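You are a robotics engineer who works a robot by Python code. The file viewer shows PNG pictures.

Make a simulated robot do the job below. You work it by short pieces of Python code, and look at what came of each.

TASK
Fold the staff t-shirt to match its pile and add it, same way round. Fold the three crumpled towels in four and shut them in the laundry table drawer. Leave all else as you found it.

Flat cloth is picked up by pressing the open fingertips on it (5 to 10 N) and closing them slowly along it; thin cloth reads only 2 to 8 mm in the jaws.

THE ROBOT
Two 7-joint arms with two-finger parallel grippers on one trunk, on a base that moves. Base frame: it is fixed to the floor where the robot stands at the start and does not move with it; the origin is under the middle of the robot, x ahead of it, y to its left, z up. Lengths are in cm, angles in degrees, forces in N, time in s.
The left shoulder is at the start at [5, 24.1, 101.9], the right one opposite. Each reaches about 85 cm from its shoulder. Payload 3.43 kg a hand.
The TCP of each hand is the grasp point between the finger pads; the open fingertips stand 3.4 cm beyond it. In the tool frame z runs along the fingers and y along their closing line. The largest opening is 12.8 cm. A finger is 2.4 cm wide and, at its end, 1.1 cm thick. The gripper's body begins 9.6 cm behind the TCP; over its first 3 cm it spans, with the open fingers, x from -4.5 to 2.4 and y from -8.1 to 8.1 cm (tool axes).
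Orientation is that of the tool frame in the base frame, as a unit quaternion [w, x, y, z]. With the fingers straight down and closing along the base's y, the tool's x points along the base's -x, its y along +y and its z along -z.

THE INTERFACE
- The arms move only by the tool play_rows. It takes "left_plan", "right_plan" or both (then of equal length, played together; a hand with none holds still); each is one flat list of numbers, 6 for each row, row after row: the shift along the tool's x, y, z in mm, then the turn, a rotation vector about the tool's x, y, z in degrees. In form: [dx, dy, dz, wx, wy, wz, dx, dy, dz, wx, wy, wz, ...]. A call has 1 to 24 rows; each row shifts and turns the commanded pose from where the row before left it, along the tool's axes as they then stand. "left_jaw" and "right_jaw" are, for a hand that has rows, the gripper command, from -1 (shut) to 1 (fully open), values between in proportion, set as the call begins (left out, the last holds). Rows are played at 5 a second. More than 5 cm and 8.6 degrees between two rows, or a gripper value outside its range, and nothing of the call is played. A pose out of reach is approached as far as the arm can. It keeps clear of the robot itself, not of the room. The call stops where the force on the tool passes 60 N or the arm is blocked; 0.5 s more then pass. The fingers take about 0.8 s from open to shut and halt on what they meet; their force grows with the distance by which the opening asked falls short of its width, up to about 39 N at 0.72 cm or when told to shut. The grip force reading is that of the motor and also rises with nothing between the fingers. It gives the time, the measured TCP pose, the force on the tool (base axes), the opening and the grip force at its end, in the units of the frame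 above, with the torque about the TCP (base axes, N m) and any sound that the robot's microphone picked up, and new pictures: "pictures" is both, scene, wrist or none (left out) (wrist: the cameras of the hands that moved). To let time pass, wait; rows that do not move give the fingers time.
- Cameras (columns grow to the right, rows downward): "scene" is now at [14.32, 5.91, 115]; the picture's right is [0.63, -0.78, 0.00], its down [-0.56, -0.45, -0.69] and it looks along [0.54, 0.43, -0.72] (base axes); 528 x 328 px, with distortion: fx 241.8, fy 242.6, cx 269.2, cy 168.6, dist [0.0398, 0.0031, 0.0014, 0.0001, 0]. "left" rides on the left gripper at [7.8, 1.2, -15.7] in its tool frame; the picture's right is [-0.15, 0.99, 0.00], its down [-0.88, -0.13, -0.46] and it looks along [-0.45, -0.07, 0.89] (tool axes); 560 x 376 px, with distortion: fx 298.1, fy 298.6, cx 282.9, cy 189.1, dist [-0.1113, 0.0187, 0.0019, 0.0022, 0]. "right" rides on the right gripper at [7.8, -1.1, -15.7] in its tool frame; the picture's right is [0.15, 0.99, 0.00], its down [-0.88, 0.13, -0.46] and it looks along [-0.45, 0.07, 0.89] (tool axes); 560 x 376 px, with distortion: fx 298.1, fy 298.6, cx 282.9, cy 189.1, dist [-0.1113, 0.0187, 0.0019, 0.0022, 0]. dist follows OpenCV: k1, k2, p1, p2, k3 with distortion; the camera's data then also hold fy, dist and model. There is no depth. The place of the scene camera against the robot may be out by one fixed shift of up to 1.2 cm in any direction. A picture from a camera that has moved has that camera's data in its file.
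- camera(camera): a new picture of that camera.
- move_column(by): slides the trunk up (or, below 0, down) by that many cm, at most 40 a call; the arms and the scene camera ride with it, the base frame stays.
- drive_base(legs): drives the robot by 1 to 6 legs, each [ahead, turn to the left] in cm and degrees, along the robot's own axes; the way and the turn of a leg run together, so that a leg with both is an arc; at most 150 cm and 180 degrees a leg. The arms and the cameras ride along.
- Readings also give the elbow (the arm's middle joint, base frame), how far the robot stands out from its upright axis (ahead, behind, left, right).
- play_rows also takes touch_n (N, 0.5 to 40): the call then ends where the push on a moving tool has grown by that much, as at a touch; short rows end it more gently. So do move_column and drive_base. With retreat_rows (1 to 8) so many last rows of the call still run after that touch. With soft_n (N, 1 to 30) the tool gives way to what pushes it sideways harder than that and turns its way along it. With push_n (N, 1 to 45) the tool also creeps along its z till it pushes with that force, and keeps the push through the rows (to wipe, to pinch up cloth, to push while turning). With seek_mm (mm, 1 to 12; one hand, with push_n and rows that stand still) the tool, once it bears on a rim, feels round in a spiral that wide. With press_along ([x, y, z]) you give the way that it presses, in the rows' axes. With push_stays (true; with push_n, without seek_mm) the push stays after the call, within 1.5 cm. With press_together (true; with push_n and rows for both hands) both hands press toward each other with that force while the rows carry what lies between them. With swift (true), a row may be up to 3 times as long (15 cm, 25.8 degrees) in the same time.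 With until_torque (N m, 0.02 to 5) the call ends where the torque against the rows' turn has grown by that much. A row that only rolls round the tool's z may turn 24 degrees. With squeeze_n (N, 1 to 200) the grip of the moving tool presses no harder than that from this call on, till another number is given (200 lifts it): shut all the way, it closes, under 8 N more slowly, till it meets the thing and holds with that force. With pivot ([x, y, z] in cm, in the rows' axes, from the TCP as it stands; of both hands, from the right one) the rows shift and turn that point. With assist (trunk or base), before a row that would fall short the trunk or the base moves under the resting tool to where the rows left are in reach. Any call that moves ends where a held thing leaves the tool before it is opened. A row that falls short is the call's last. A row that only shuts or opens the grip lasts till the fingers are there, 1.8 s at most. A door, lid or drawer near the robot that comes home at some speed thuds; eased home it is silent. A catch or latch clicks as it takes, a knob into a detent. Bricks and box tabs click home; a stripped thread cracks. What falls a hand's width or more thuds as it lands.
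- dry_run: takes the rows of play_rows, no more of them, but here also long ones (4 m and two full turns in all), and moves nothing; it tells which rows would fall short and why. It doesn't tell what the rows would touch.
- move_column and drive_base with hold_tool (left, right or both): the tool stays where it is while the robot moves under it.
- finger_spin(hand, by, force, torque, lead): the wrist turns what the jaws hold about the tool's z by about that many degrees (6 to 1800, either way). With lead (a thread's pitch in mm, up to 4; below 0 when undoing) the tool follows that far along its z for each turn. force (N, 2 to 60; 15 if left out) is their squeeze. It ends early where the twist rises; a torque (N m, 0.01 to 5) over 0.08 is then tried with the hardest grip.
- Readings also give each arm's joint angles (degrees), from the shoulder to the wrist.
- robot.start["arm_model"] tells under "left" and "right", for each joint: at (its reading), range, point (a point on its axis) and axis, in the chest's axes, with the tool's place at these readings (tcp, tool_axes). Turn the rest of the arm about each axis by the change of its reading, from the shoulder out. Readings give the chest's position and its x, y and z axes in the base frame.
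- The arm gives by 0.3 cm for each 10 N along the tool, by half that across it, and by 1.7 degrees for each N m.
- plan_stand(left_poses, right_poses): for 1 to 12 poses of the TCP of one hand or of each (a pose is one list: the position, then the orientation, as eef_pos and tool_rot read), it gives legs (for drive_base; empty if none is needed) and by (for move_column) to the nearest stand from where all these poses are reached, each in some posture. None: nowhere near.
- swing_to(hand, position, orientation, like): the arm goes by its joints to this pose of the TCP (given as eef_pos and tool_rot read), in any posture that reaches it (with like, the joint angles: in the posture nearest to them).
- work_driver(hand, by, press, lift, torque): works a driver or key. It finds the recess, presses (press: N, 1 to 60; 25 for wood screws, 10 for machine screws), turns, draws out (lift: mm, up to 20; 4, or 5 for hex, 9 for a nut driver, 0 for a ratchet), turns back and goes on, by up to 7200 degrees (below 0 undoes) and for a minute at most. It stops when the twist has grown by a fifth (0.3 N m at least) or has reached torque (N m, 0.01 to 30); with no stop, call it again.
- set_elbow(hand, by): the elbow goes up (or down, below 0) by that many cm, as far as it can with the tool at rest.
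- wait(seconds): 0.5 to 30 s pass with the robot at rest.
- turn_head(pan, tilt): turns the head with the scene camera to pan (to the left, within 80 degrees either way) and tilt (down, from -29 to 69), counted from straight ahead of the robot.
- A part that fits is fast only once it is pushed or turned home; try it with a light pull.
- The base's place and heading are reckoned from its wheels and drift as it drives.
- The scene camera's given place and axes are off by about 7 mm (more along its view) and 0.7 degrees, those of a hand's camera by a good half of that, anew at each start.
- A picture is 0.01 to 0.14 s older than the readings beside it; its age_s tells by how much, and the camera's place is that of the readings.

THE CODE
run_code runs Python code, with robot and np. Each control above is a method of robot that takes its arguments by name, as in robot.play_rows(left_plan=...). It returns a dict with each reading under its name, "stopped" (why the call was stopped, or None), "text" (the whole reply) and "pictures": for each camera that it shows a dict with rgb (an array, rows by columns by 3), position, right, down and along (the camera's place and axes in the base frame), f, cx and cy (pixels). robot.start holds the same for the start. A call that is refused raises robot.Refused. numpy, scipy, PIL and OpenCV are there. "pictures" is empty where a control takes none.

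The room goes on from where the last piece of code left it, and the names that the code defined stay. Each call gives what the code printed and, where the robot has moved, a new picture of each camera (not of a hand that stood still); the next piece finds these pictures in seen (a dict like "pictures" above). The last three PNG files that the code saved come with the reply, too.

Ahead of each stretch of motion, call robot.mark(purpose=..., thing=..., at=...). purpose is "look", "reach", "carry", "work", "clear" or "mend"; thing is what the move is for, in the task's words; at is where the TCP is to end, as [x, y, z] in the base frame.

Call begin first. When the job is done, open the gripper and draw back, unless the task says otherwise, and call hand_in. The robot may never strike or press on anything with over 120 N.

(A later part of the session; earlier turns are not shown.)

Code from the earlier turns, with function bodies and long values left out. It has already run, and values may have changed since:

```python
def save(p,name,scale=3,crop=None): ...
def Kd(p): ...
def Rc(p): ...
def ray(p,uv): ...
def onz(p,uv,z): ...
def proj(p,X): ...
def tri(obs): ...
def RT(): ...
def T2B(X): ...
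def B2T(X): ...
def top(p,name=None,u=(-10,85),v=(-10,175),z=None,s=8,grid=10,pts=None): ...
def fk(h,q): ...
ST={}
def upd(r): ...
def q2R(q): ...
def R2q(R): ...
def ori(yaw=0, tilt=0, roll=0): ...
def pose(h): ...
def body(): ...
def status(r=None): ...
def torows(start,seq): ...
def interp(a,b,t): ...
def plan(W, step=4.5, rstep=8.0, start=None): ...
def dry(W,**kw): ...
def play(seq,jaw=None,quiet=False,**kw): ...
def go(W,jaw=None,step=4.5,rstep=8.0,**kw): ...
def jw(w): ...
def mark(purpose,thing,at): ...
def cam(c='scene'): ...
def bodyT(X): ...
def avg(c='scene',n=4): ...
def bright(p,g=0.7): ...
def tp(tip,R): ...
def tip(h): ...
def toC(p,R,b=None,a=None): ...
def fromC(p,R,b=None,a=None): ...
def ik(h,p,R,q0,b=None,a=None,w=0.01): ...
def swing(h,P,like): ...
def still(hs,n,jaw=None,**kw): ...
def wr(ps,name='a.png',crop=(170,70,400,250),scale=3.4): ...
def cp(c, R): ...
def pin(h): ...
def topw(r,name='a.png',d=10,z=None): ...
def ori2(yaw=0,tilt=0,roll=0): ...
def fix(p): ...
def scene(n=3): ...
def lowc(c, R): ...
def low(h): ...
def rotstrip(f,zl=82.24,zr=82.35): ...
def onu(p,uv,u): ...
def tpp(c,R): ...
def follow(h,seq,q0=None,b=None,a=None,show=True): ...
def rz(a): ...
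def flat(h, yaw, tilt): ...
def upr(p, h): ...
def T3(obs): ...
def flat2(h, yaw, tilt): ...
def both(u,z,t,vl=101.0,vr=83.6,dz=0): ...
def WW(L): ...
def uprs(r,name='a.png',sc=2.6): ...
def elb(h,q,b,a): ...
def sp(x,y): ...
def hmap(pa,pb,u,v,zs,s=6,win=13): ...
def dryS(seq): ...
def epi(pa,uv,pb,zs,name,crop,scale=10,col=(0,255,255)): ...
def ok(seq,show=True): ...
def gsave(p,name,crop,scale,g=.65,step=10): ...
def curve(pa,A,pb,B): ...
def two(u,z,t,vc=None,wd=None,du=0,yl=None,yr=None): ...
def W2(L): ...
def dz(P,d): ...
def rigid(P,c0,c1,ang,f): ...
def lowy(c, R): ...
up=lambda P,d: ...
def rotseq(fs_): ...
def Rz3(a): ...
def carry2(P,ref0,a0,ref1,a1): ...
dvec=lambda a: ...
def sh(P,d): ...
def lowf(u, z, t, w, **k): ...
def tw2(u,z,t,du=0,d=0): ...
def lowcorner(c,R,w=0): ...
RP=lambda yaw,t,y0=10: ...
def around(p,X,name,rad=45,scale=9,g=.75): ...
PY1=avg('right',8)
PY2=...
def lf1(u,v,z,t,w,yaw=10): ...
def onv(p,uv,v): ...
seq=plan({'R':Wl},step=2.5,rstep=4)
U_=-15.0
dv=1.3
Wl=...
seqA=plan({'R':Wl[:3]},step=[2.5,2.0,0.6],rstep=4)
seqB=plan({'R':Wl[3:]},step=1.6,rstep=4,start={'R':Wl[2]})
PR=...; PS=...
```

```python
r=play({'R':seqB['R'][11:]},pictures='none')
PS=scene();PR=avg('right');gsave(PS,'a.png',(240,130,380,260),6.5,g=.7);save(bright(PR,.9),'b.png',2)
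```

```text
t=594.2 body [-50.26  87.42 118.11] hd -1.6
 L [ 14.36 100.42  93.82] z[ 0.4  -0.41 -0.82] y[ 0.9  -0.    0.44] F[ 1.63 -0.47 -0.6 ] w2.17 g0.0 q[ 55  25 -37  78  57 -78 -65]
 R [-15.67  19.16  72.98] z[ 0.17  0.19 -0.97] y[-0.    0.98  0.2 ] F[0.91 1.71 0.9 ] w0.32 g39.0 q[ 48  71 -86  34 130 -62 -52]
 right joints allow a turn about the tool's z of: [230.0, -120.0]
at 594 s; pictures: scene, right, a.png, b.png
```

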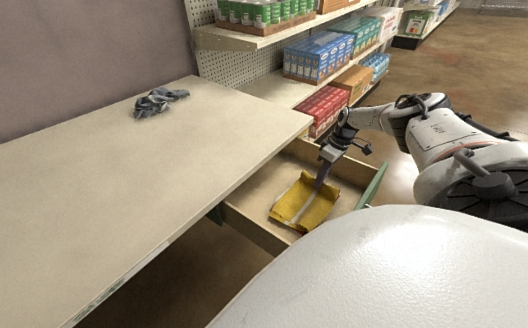

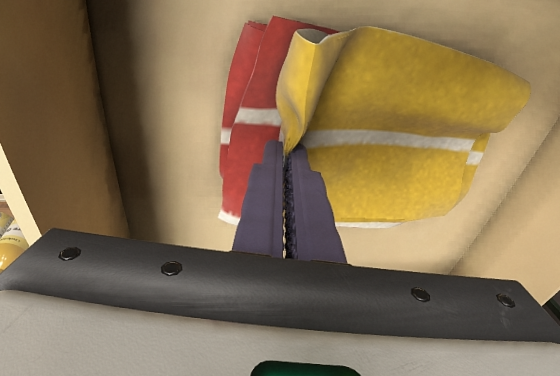

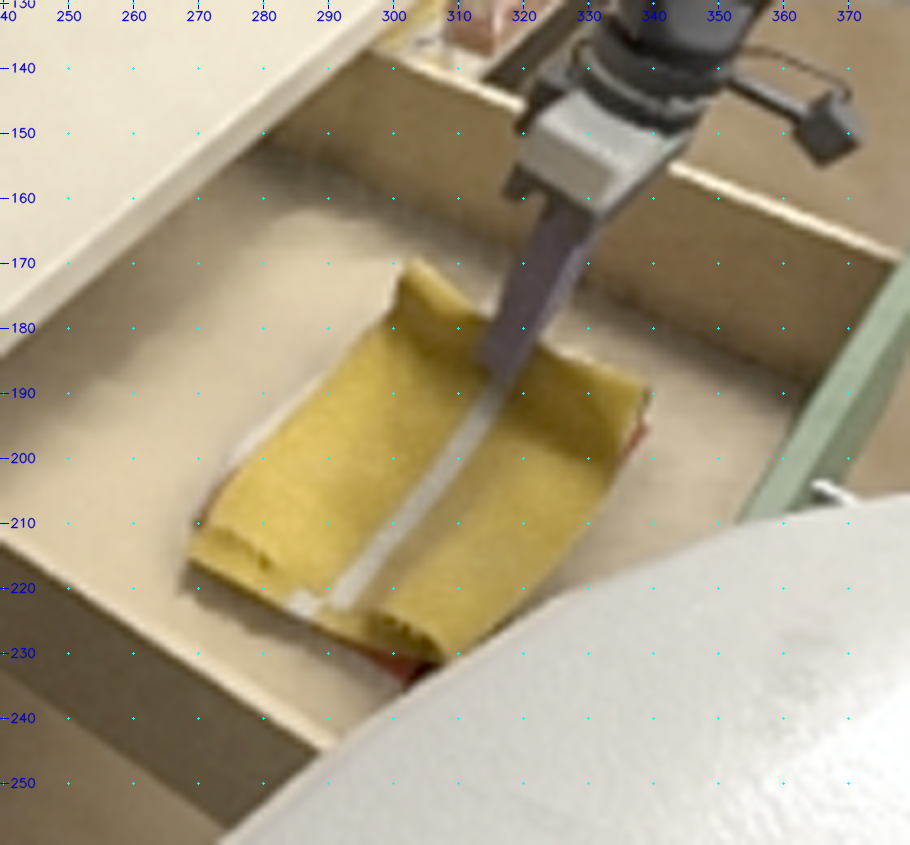

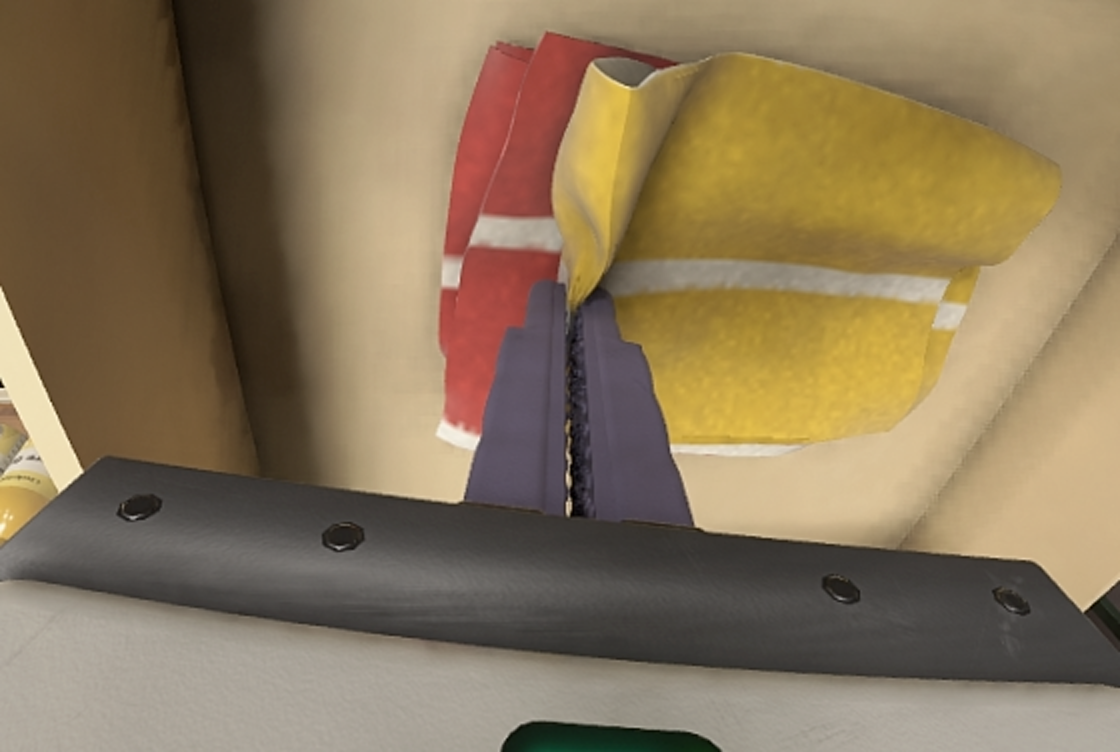

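```python
Wr=[tp([U_,18.3,70.6],RP(-90,-9)),tp([U_,16.6,73],RP(-90,-7)),tp([U_,16.8,79],RP(-90,0)),tp([-13,22,92],RP(-80,14))]
seq=plan({'R':Wr},step=[0.8,1.2,3,4],rstep=6)
if ok(seq):
    mark('clear','yellow towel',Wr[-1][0])
    r=still('R',2,jaw=jw(2.6),pictures='none')
    r=go({'R':Wr},step=[0.8,1.2,3,4],rstep=6,pictures='none')
    PS=scene();PR=avg('right');gsave(PS,'a.png',(240,130,380,260),6.5,g=.7);save(bright(PR,.9),'b.png',2)
```

```text
DRY(13): every row is in reach
t=595.5 body [-50.26  87.42 118.11] hd -1.6
 L [ 14.37 100.41  93.81] z[ 0.4  -0.41 -0.82] y[ 0.9  -0.    0.44] F[ 1.63 -0.47 -0.6 ] w2.17 g0.0 q[ 55  25 -37  78  57 -78 -65]
 R [-15.67  19.14  72.97] z[ 0.17  0.19 -0.97] y[-0.    0.98  0.2 ] F[ 0.68  1.99 -0.7 ] w2.62 g0.0 q[ 48  71 -86  34 130 -62 -52]
 right joints allow a turn about the tool's z of: [230.0, -120.0]
t=598.5 body [-50.26  87.42 118.11] hd -1.6
 L [ 14.37 100.39  93.82] z[ 0.4  -0.41 -0.82] y[ 0.9  -0.    0.44] F[ 1.72 -0.19  0.  ] w2.17 g0.1 q[ 55  25 -37  78  57 -78 -65]
 R [-13.66  22.57  95.24] z[ 0.21 -0.21 -0.95] y[-0.17  0.96 -0.24] F[ 1.13  1.75 -0.8 ] w2.62 g0.1 q[ 68  98 -71  93  81 -73 -14]
 right joints allow a turn about the tool's z of: [180.0, -150.0]
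at 598 s; pictures: scene, right, a.png, b.png
```

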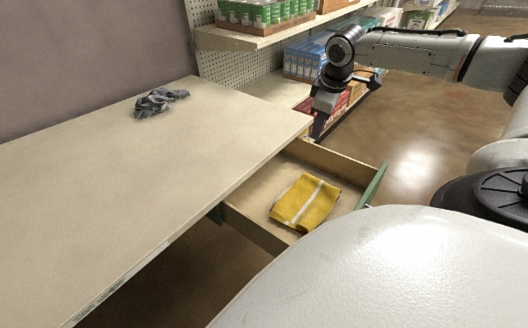

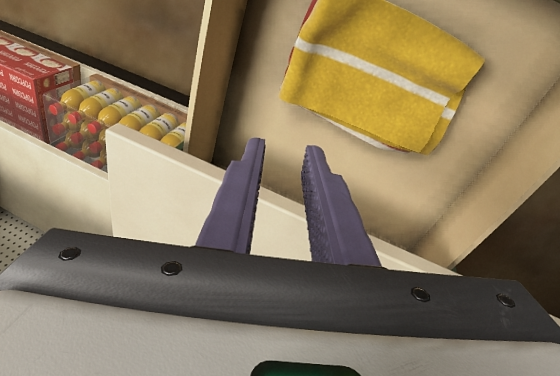

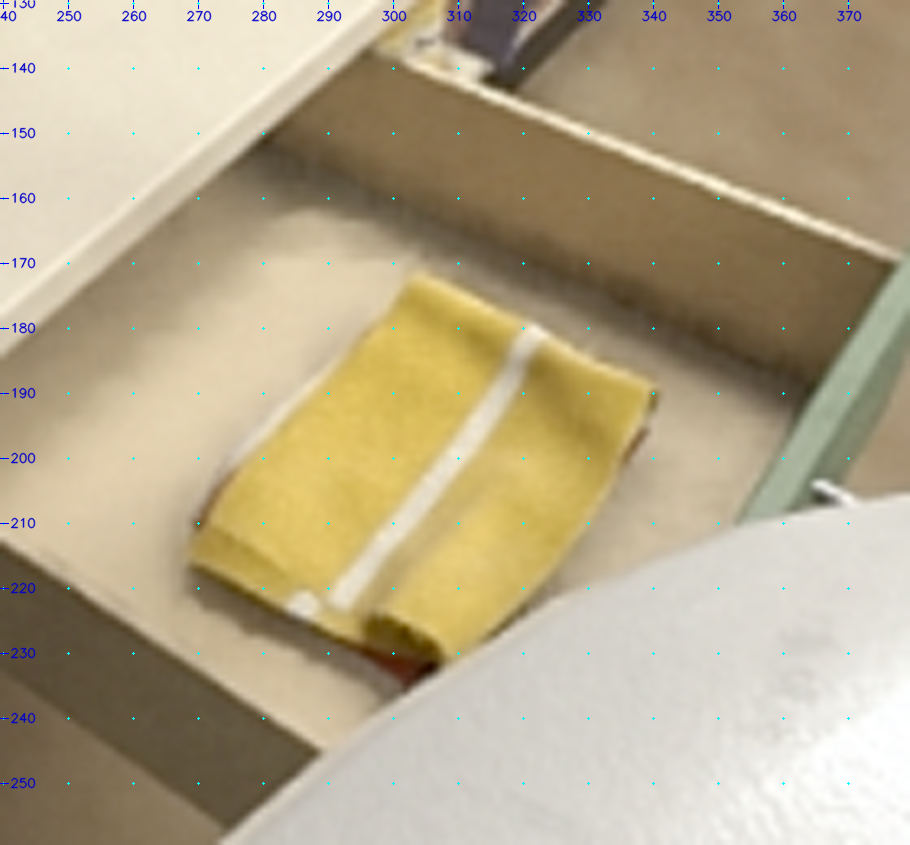

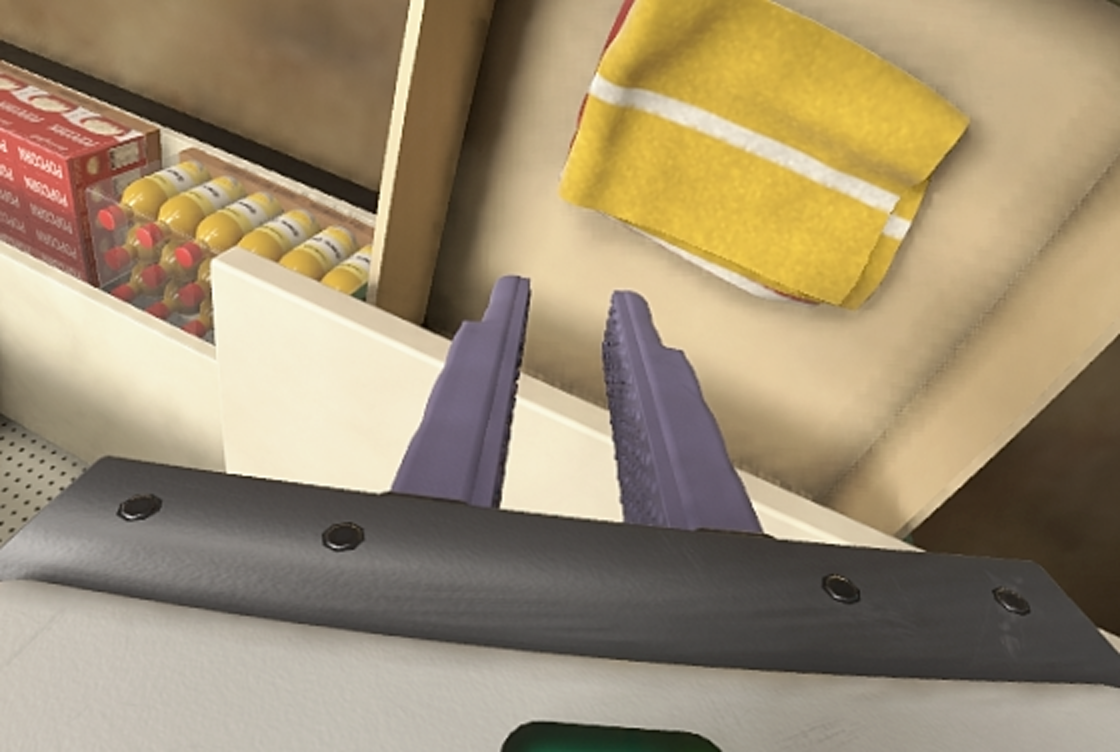

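```python
PG1=scene(8)
gsave(PG1,'a.png',(122,75,202,130),13,g=.7)
def show_old(p,name): 
    c=proj(p,T2B([58,30,84]))[0];print(c,B2T(p['position']))
    x0,y0=int(c[0]-55),int(c[1]-35);gsave(p,name,(max(0,x0),max(0,y0),x0+110,y0+70),9.5,g=.7)
show_old(PY1,'b.png');show_old(PY2,'c.png')
print(B2T(PG1['position']))
print(ST.keys())
print({k:v for k,v in ST.items() if 'stands' in k})
```

```text
[318.63 228.8 ] [ 10.52  44.16 105.94]
[67.42 83.38] [ 37.28  40.02 108.02]
[-37.55  77.95 131.97]
dict_keys(['stopped', 'time_s', 'left_eef_pos', 'left_tool_rot', 'left_ft_force', 'left_wrist_torque', 'left_gripper_width', 'left_grip_force', 'left_joint angles', 'left_elbow', 'right_eef_pos', 'right_tool_rot', 'right_ft_force', 'right_wrist_torque', 'right_gripper_width', 'right_grip_force', 'right_joint angles', 'right_elbow', 'trunk travel left (down, up)', 'robot x, y, heading', 'stands out', 'chest position', 'chest axes', 'head pan, tilt', "left joints allow a turn about the tool's z of", "right joints allow a turn about the tool's z of", 'left_mean force', 'right_mean force', 'stopped in row 3 (right hand)', 'right hand out of reach, approached as far as the arm can', 'stopped in row 4 (right hand)', 'stopped in row 4 (left hand)'])
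{'stands out': [68.0, 28.0, 43.0, 69.0]}
at 598 s; pictures: a.png, b.png, c.png
```

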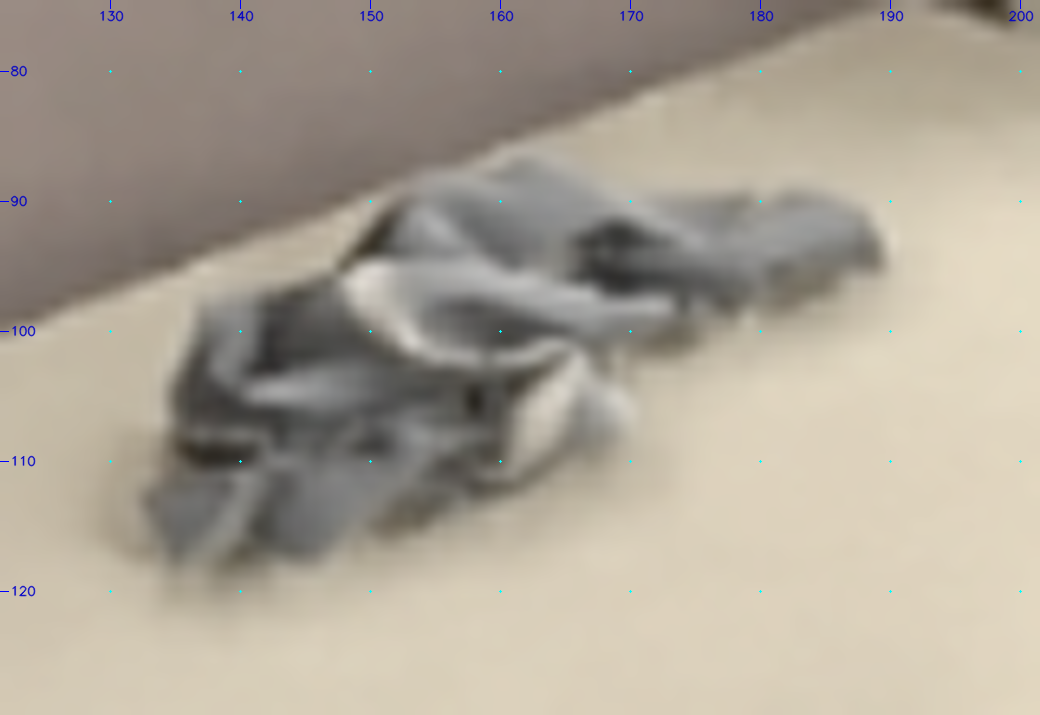

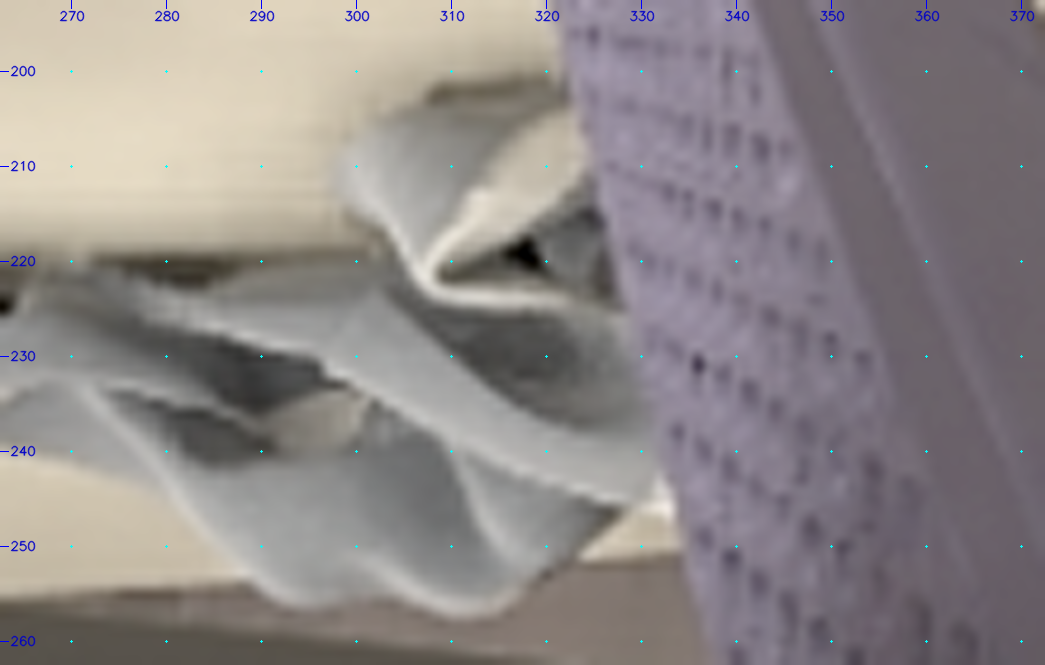

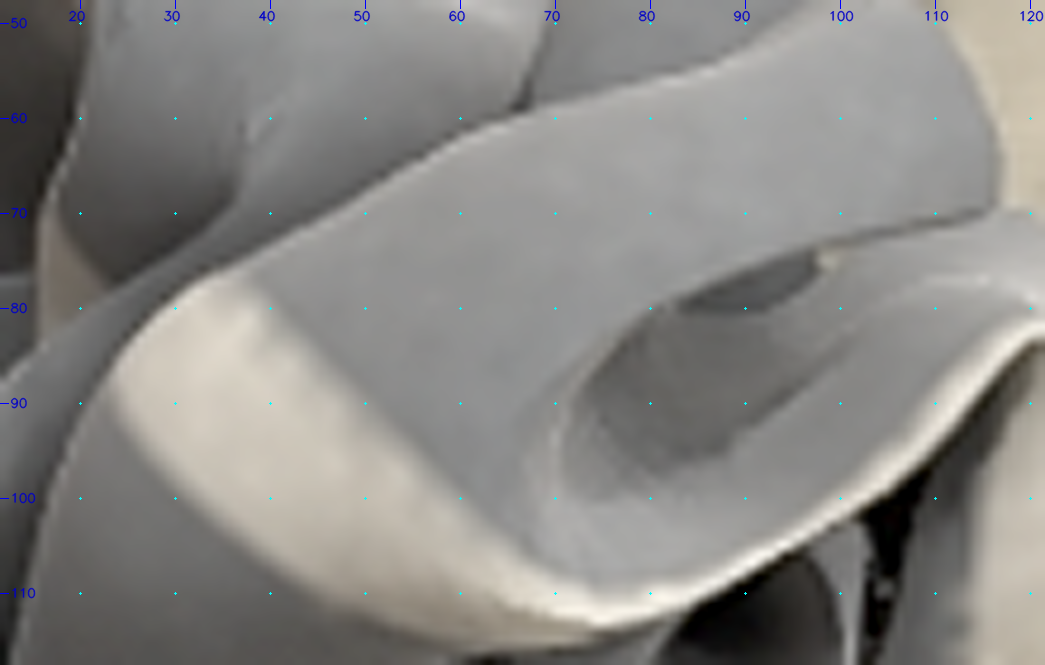

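```python
gsave(PY2,'a.png',(0,0,200,260),4,g=.8)
top(PG1,'b.png',u=(40,78),v=(8,52),z=84,s=22,grid=5)
top(PY2,'c.png',u=(40,78),v=(8,52),z=84,s=22,grid=5)
```

```text
at 598 s; pictures: a.png, b.png, c.png
```

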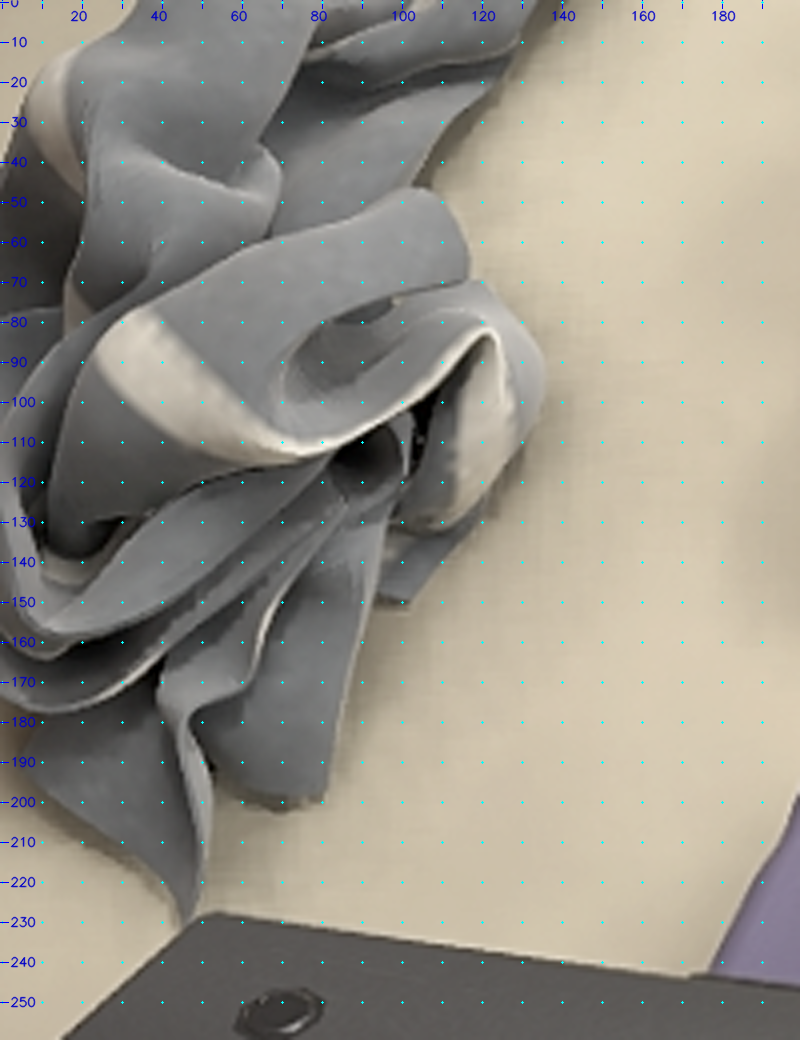

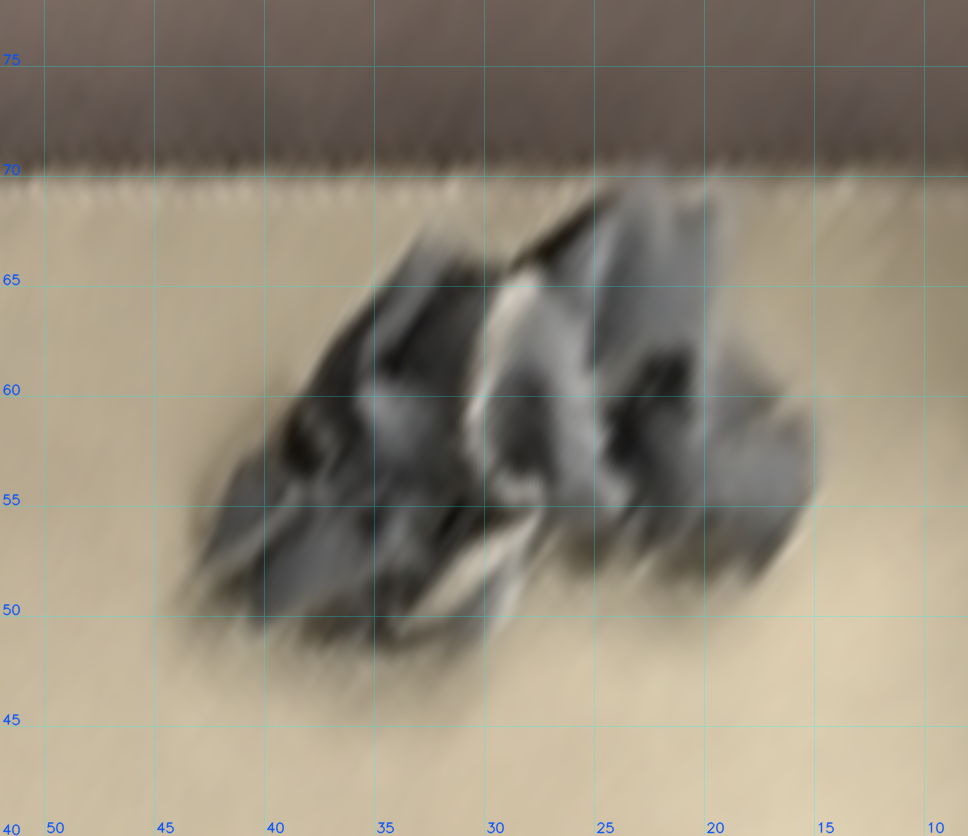

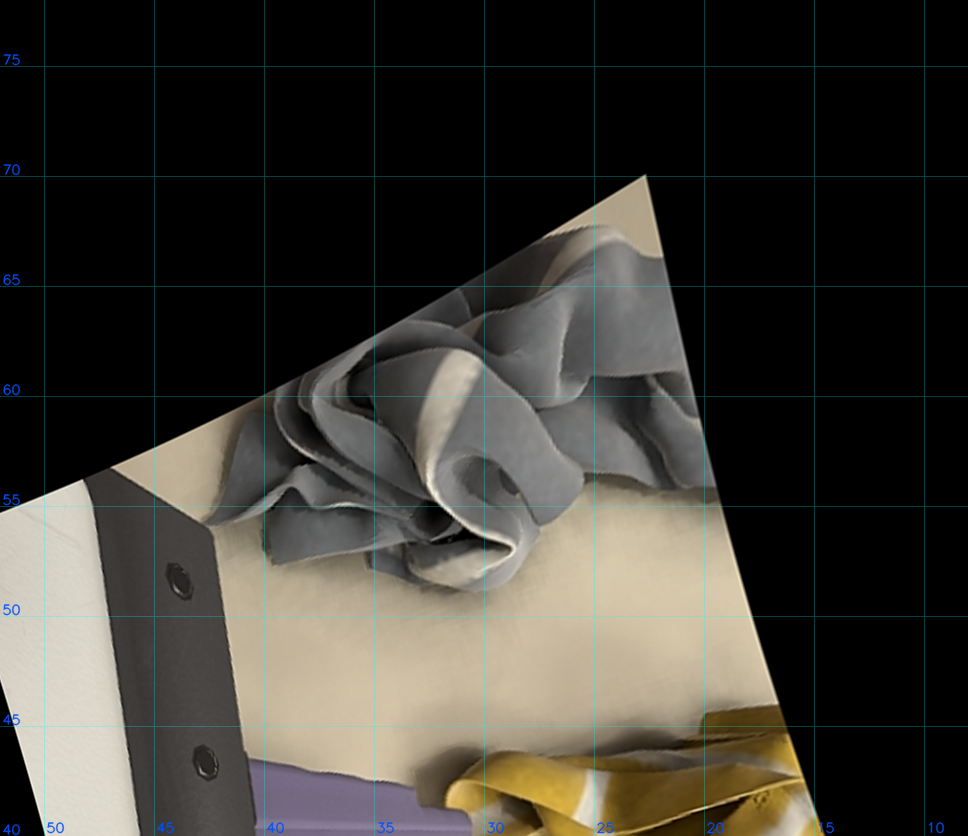

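```python
print(B2T(ST['right_elbow']),B2T(ST['left_elbow']))
mark('reach','grey towel',[50,42,96])
r=upd(robot.drive_base(legs=[[28,0]]));status(r)
r=upd(robot.turn_head(pan=-32,tilt=38))
PG2=scene(8);around(PG2,(57,33,84),'a.png',rad=55,scale=9.5,g=.7)
top(PG2,'b.png',u=(-10,80),v=(-5,110),s=8)
```

```text
[-48.35  32.17 119.5 ] [-20.36 122.75 102.9 ]
t=600.7 body [-23.16  86.63 118.11] hd -1.1
 L [41.7 99.9 93.8] z[ 0.4  -0.41 -0.82] y[0.9  0.   0.44] F[ 3.03 -0.67 -1.3 ] w2.17 g0.0 q[ 55  25 -37  78  57 -78 -65]
 R [13.85 22.04 95.28] z[ 0.21 -0.2  -0.96] y[-0.17  0.96 -0.24] F[ 1.65  2.44 -0.9 ] w2.62 g0.0 q[ 68  98 -71  93  82 -73 -15]
at 602 s; pictures: scene, right, left, a.png, b.png
```

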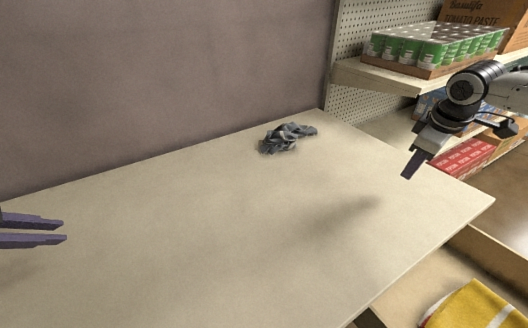

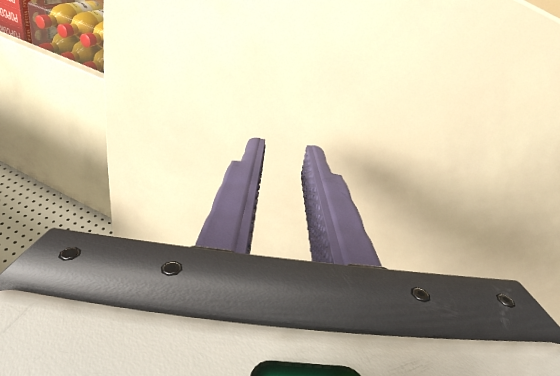

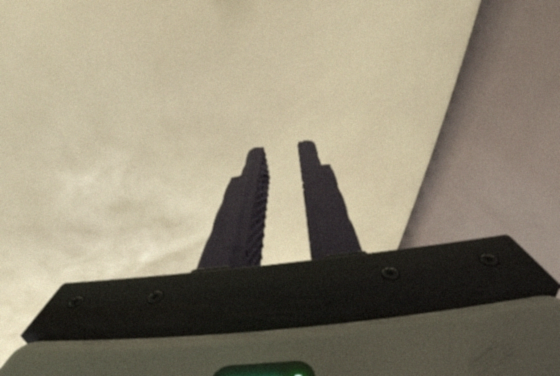

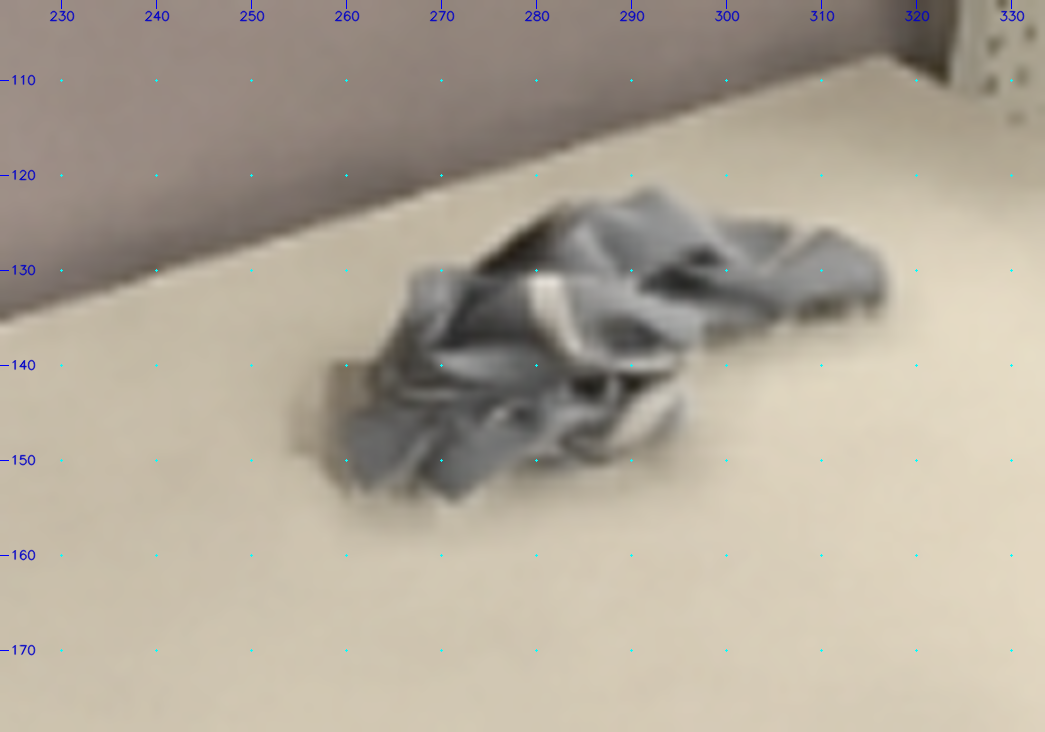

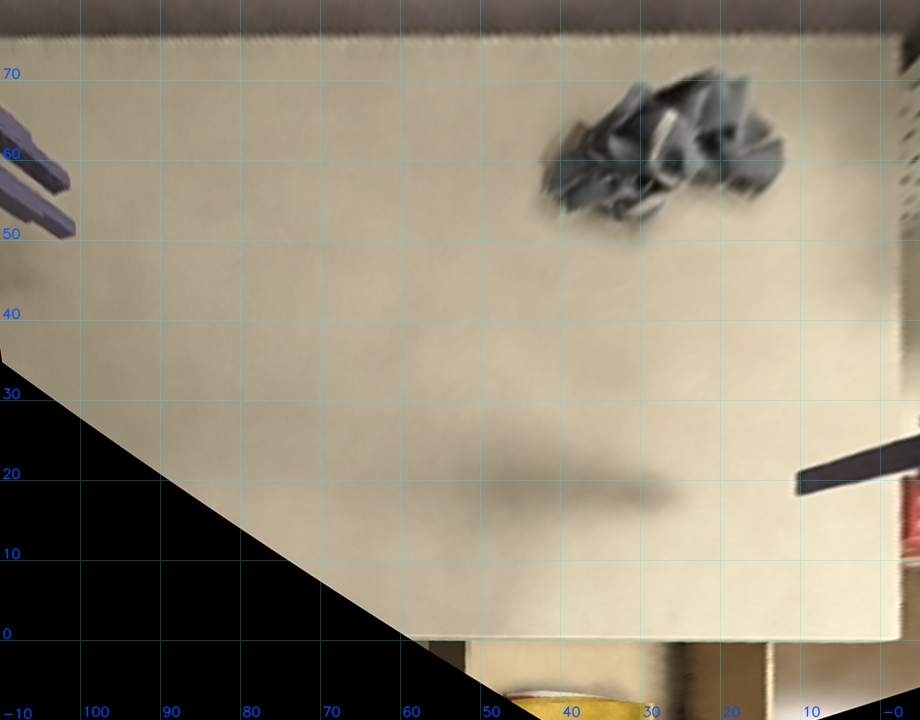

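```python
Wp=[tp([30,36,96],RP(-45,30,0)),tp([47,48,92.5],flat2('R',-12,42))]
seq=plan({'R':Wp})
print(follow('R',Wp+[tp([55,41,83],flat2('R',-12,42))]))
if ok(seq):
    mark('reach','grey towel',Wp[-1][0])
    r=play(seq,jaw={'R':jw(3.6)},pictures='none')
    PG3=avg('right',6);PG4=scene(6);save(bright(PG3,.8),'a.png',2.1);around(PG3,(56,38,83),'b.png',rad=90,scale=5.8,g=.7)
    top(PG3,'c.png',u=(44,70),v=(24,52),z=83,s=34,grid=2)
```

```text
R [28.8  37.2  98.94] [ 79  70 -74  99  59 -87 -18] 0.01
R [44.77 48.71 94.97] [ 77  49 -81  81  46 -61 -45] 0.02
R [52.77 41.71 85.47] [ 71  28 -76  29  58 -37 -75] 0.1
(array([ 71.1 ,  28.31, -76.45,  29.5 ,  58.47, -37.18, -74.68]), 0.10349117531985541)
DRY(11): every row is in reach
t=605.2 body [-23.11  86.63 118.08] hd -1.1
 L [41.73 99.91 93.81] z[ 0.41 -0.41 -0.82] y[0.9  0.   0.44] F[ 2.56  0.19 -2.1 ] w2.17 g0.1 q[ 55  25 -37  78  57 -79 -65]
 R [44.65 48.67 94.99] z[ 0.65 -0.21 -0.73] y[-0.75  0.   -0.66] F[ 2.27  2.78 -4.1 ] w3.62 g0.0 q[ 73  48 -74  81  44 -64 -47]
 right joints allow a turn about the tool's z of: [290.0, -140.0]
at 605 s; pictures: scene, right, a.png, b.png, c.png
```

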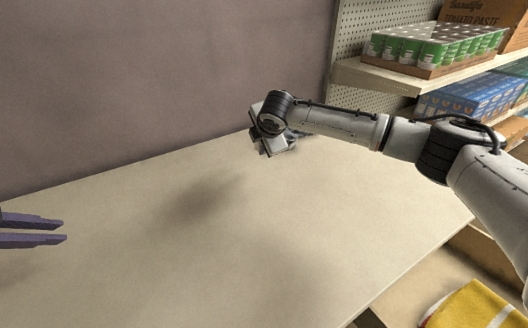

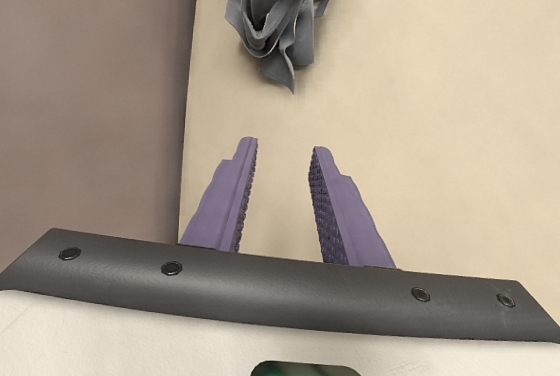

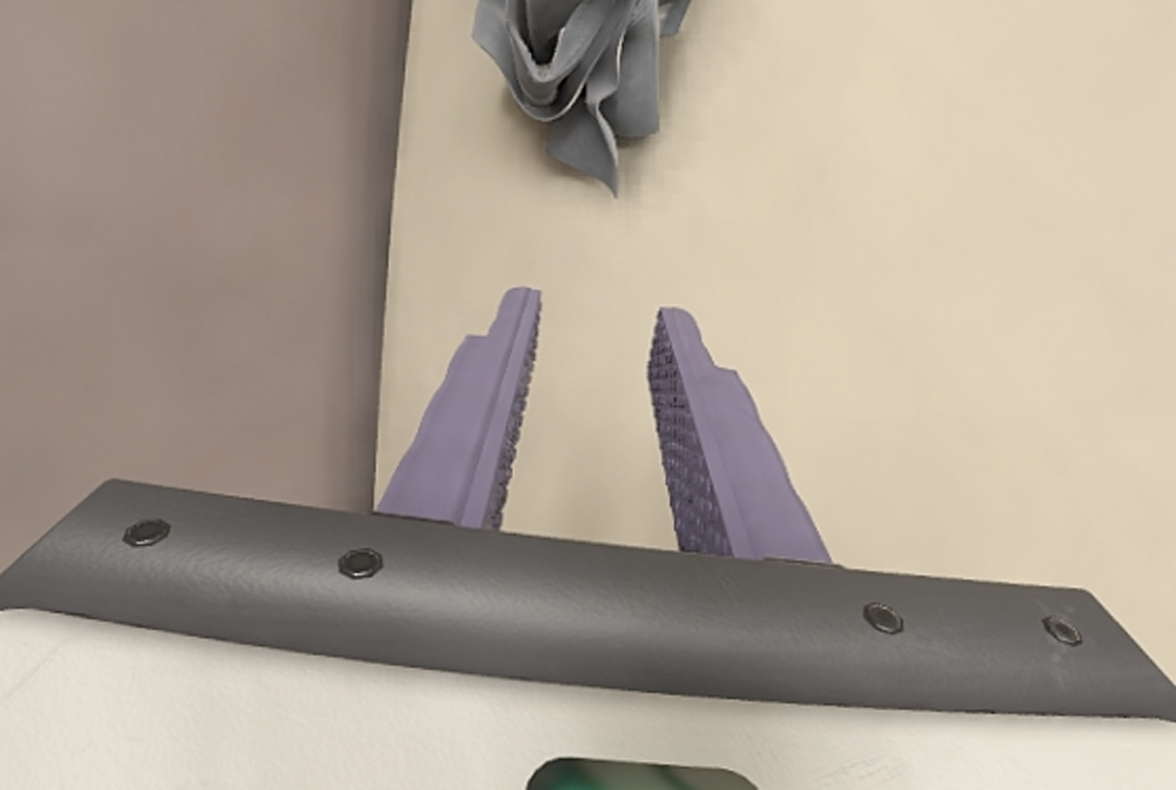

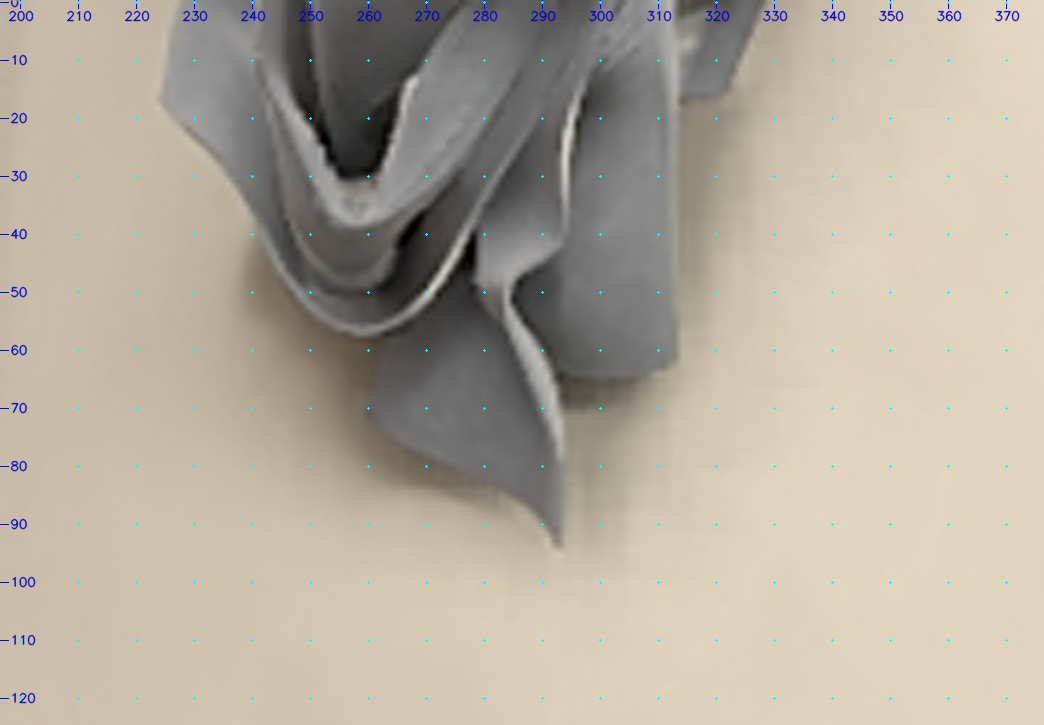

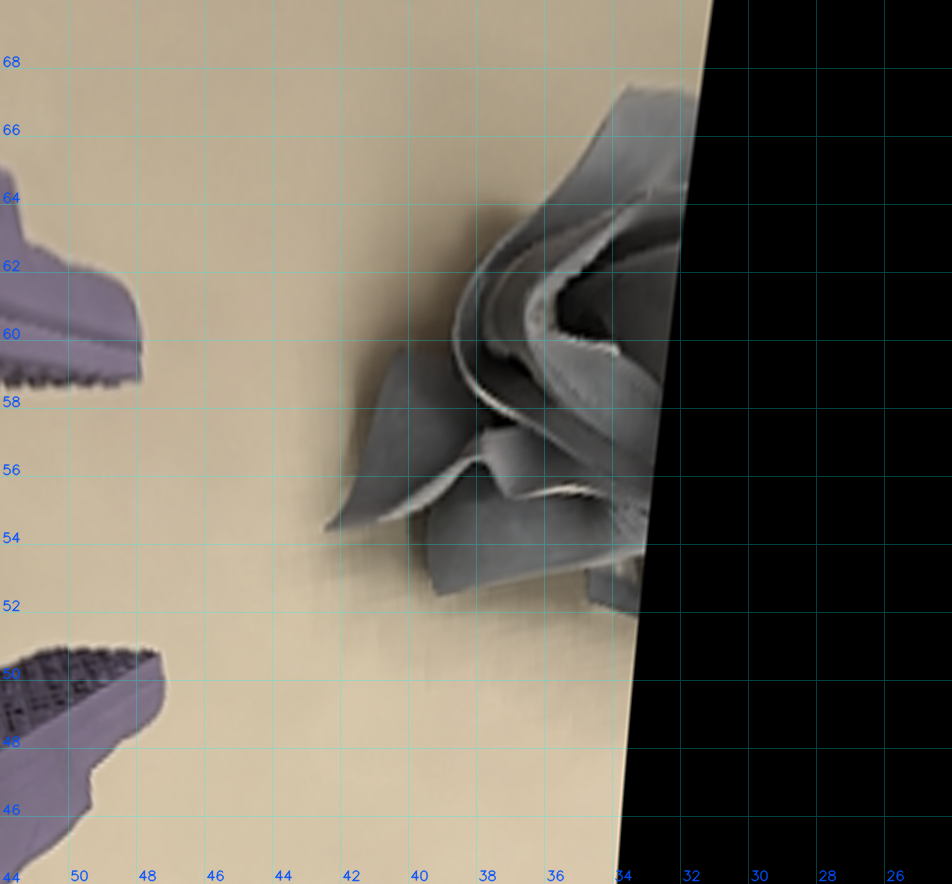

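```python
print(B2T(PG2['position']),B2T(PG3['position']))
gsave(PG2,'a.png',(252,132,292,160),24,g=.6,step=5)
for uv in [(293,94),(293,80),(291,66),(284,50),(293,41),(295,25),(260,70),(280,82),(313,62),(297,64)]:
    s=[]
    for z in (82.2,83,84,85,86):
        X=onz(PG3,[uv],z);s.append((z,B2T(X[0]).round(1)[:2].tolist(),proj(PG2,X)[0].round(1).tolist()))
    print(uv,s)
for a,b in [((293,94),(46,231)),((284,50),(45,178)),((293,41),(62,171)),((313,62),(81,198)),((260,70),(8,193)),((322,16),(101,151))]:
    print(a,T3([(PG3,a),(PY2,b)]))
```

```text
[ -7.49  79.66 132.66] [ 34.22  44.3  108.43]
(293, 94) [(82.2, [55.1, 42.4], [261.2, 154.7]), (83, [54.4, 42.4], [261.9, 153.8]), (84, [53.6, 42.5], [262.9, 152.6]), (85, [52.8, 42.6], [263.9, 151.3]), (86, [52.0, 42.7], [264.9, 150.1])]
(293, 80) [(82.2, [55.3, 40.9], [264.2, 153.1]), (83, [54.7, 41.0], [264.9, 152.2]), (84, [53.9, 41.1], [265.7, 151.0]), (85, [53.1, 41.3], [266.6, 149.9]), (86, [52.3, 41.4], [267.5, 148.7])]
(291, 66) [(82.2, [55.9, 39.4], [266.7, 151.2]), (83, [55.2, 39.6], [267.4, 150.3]), (84, [54.4, 39.8], [268.1, 149.2]), (85, [53.6, 40.0], [268.9, 148.1]), (86, [52.8, 40.1], [269.8, 147.0])]
(284, 50) [(82.2, [57.2, 37.7], [268.7, 148.1]), (83, [56.5, 37.9], [269.2, 147.4]), (84, [55.6, 38.2], [269.9, 146.4]), (85, [54.8, 38.4], [270.7, 145.4]), (86, [53.9, 38.7], [271.5, 144.3])]
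(293, 41) [(82.2, [56.1, 36.8], [272.3, 148.7]), (83, [55.5, 37.0], [272.8, 147.9]), (84, [54.6, 37.3], [273.4, 146.9]), (85, [53.8, 37.6], [274.1, 145.9]), (86, [53.0, 37.9], [274.8, 144.8])]
(295, 25) [(82.2, [56.2, 35.1], [275.9, 147.3]), (83, [55.5, 35.4], [276.3, 146.6]), (84, [54.7, 35.8], [276.9, 145.6]), (85, [53.8, 36.1], [277.4, 144.6]), (86, [53.0, 36.5], [278.0, 143.6])]
(260, 70) [(82.2, [60.5, 40.0], [259.1, 145.9]), (83, [59.7, 40.1], [259.8, 145.2]), (84, [58.7, 40.3], [260.8, 144.3]), (85, [57.7, 40.4], [261.8, 143.3]), (86, [56.7, 40.6], [262.8, 142.3])]
(280, 82) [(82.2, [57.1, 41.2], [260.9, 151.0]), (83, [56.5, 41.3], [261.7, 150.2]), (84, [55.6, 41.4], [262.6, 149.1]), (85, [54.7, 41.5], [263.6, 148.0]), (86, [53.8, 41.7], [264.5, 146.9])]
(313, 62) [(82.2, [53.1, 39.0], [272.0, 154.4]), (83, [52.5, 39.1], [272.5, 153.5]), (84, [51.8, 39.3], [273.1, 152.3]), (85, [51.1, 39.5], [273.8, 151.1]), (86, [50.3, 39.8], [274.5, 149.8])]
(297, 64) [(82.2, [55.1, 39.2], [268.4, 152.0]), (83, [54.5, 39.4], [269.0, 151.1]), (84, [53.7, 39.6], [269.7, 150.0]), (85, [52.9, 39.8], [270.5, 148.8]), (86, [52.1, 40.0], [271.3, 147.7])]
(293, 94) (array([53.68, 42.62, 84.3 ]), [0.24, 0.24])
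(284, 50) (array([54.23, 38.73, 85.96]), [0.25, 0.25])
(293, 41) (array([53.4 , 37.85, 85.7 ]), [0.17, 0.17])
(313, 62) (array([52.3 , 39.33, 83.62]), [0.22, 0.22])
(260, 70) (array([56.66, 40.67, 86.21]), [0.12, 0.12])
(322, 16) (array([52.07, 35.07, 83.73]), [0.28, 0.28])
at 605 s; pictures: a.png
```

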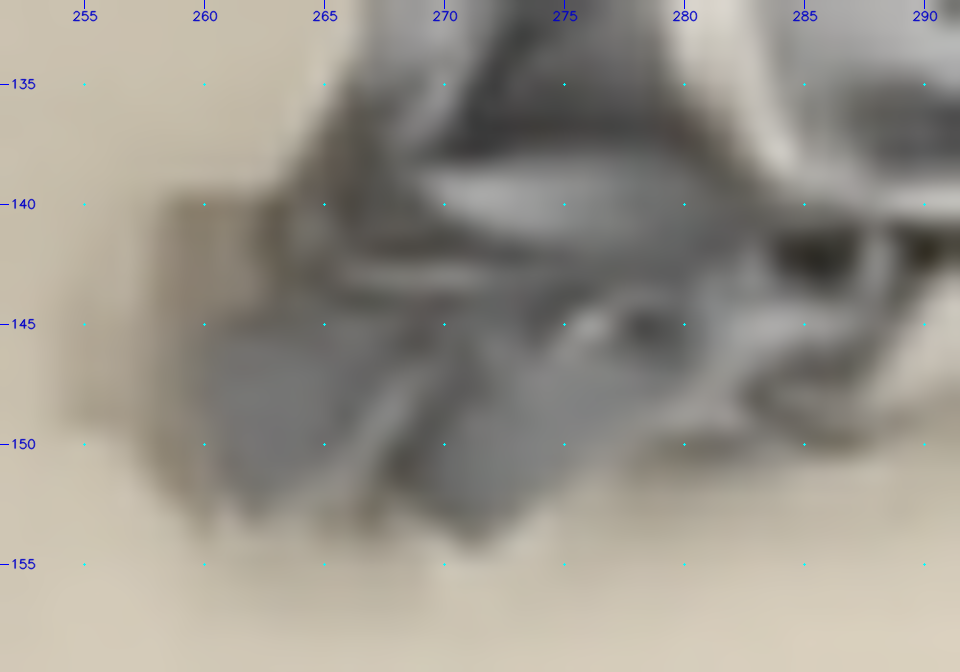

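```python
RG=flat2('R',-16,40)
PA=lowcorner([52.7,39.6,82.9],RG,4.4)
Wp=[(PA[0]-5*RG[:,2],RG),PA]
seq=plan({'R':Wp},step=[3.5,1.7])
PF=lowcorner([54.8,39.5,82.0],RG,0)
print(follow('R',Wp+[PF]))
if ok({'R':seq['R']+[PF]}):
    mark('reach','grey towel: corner',PF[0])
    r=play(seq,jaw={'R':jw(4.4)},pictures='none')
    PG5=avg('right',6);gsave(PG5,'a.png',(190,50,400,240),5,g=.75)
    for a,b in [((293,94),None)]: pass
    print(proj(PG5,T2B([[54.4,42.4,83],[54.4,39.8,84],[55.4,38.3,84.3],[60.1,40,82.6],[53,39,82.3]])))
```

```text
R [49.83 40.76 91.46] [ 73  39 -74  52  48 -53 -63] 0.03
R [52.91 39.38 87.78] [ 73  26 -71  23  54 -42 -79] 0.08
R [53.33 39.28 85.46] [ 73  19 -68   9  57 -36 -87] 0.43
(array([ 73.4 ,  18.73, -68.42,   9.  ,  57.34, -35.56, -87.34]), 0.42857086757536506)
DRY(7): right hand would fall short: row 7 (row 7: the arm is stretched; short by 0.7 cm and 0.0 degrees; the last pose is in reach with the trunk moved by -5.0 cm; with assist the robot looks for a place from which the rows are in reach)
at 605 s; pictures: scene
```

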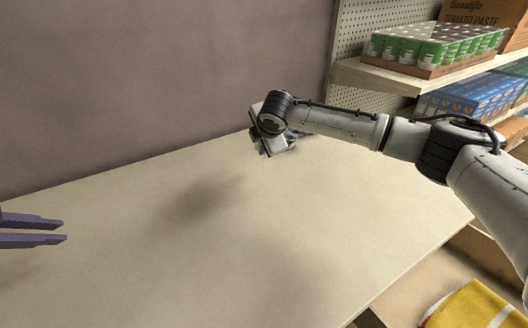

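```python
RG=flat2('R',-13,45)
PA=lowcorner([52.7,39.6,82.8],RG,4.4)
Wp=[(PA[0]-5*RG[:,2],RG),PA]
seq=plan({'R':Wp},step=[3.5,1.7])
PF=lowcorner([54.8,39.5,81.9],RG,0)
print(follow('R',Wp+[PF]))
if ok({'R':seq['R']+[PF]}):
    mark('reach','grey towel: corner',PF[0])
    r=play(seq,jaw={'R':jw(4.4)},pictures='none')
    PG5=avg('right',6);gsave(PG5,'a.png',(190,50,400,240),5,g=.75)
    print(proj(PG5,T2B([[54.4,42.4,83],[54.4,39.8,84],[55.4,38.3,84.3],[60.1,40,82.6],[53,39,82.3]])))
```

```text
R [49.06 40.32 91.11] [ 70  45 -74  59  47 -46 -59] 0.02
R [52.5  39.2  87.67] [ 70  33 -72  35  53 -37 -73] 0.04
R [53.04 39.1  85.21] [ 69  27 -71  24  57 -32 -80] 0.03
(array([ 69.35,  27.43, -70.65,  23.96,  57.25, -32.43, -80.02]), 0.03849323401690595)
DRY(7): every row is in reach
t=606.9 body [-23.11  86.63 118.07] hd -1.1
 L [41.72 99.91 93.82] z[ 0.41 -0.41 -0.82] y[0.9  0.   0.44] F[ 2.58  0.29 -2.1 ] w2.17 g0.0 q[ 55  25 -37  78  57 -79 -65]
 R [52.5  39.23 87.67] z[ 0.69 -0.22 -0.69] y[-0.7  -0.01 -0.71] F[ 0.84  4.34 -4.2 ] w4.42 g0.0 q[ 70  34 -74  36  55 -36 -73]
 right joints allow a turn about the tool's z of: [290.0, -100.0]
[[300.17 215.84]
 [297.24 184.2 ]
 [287.59 160.98]
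 [258.76 168.27]
 [328.31 177.16]]
at 607 s; pictures: scene, right, a.png
```

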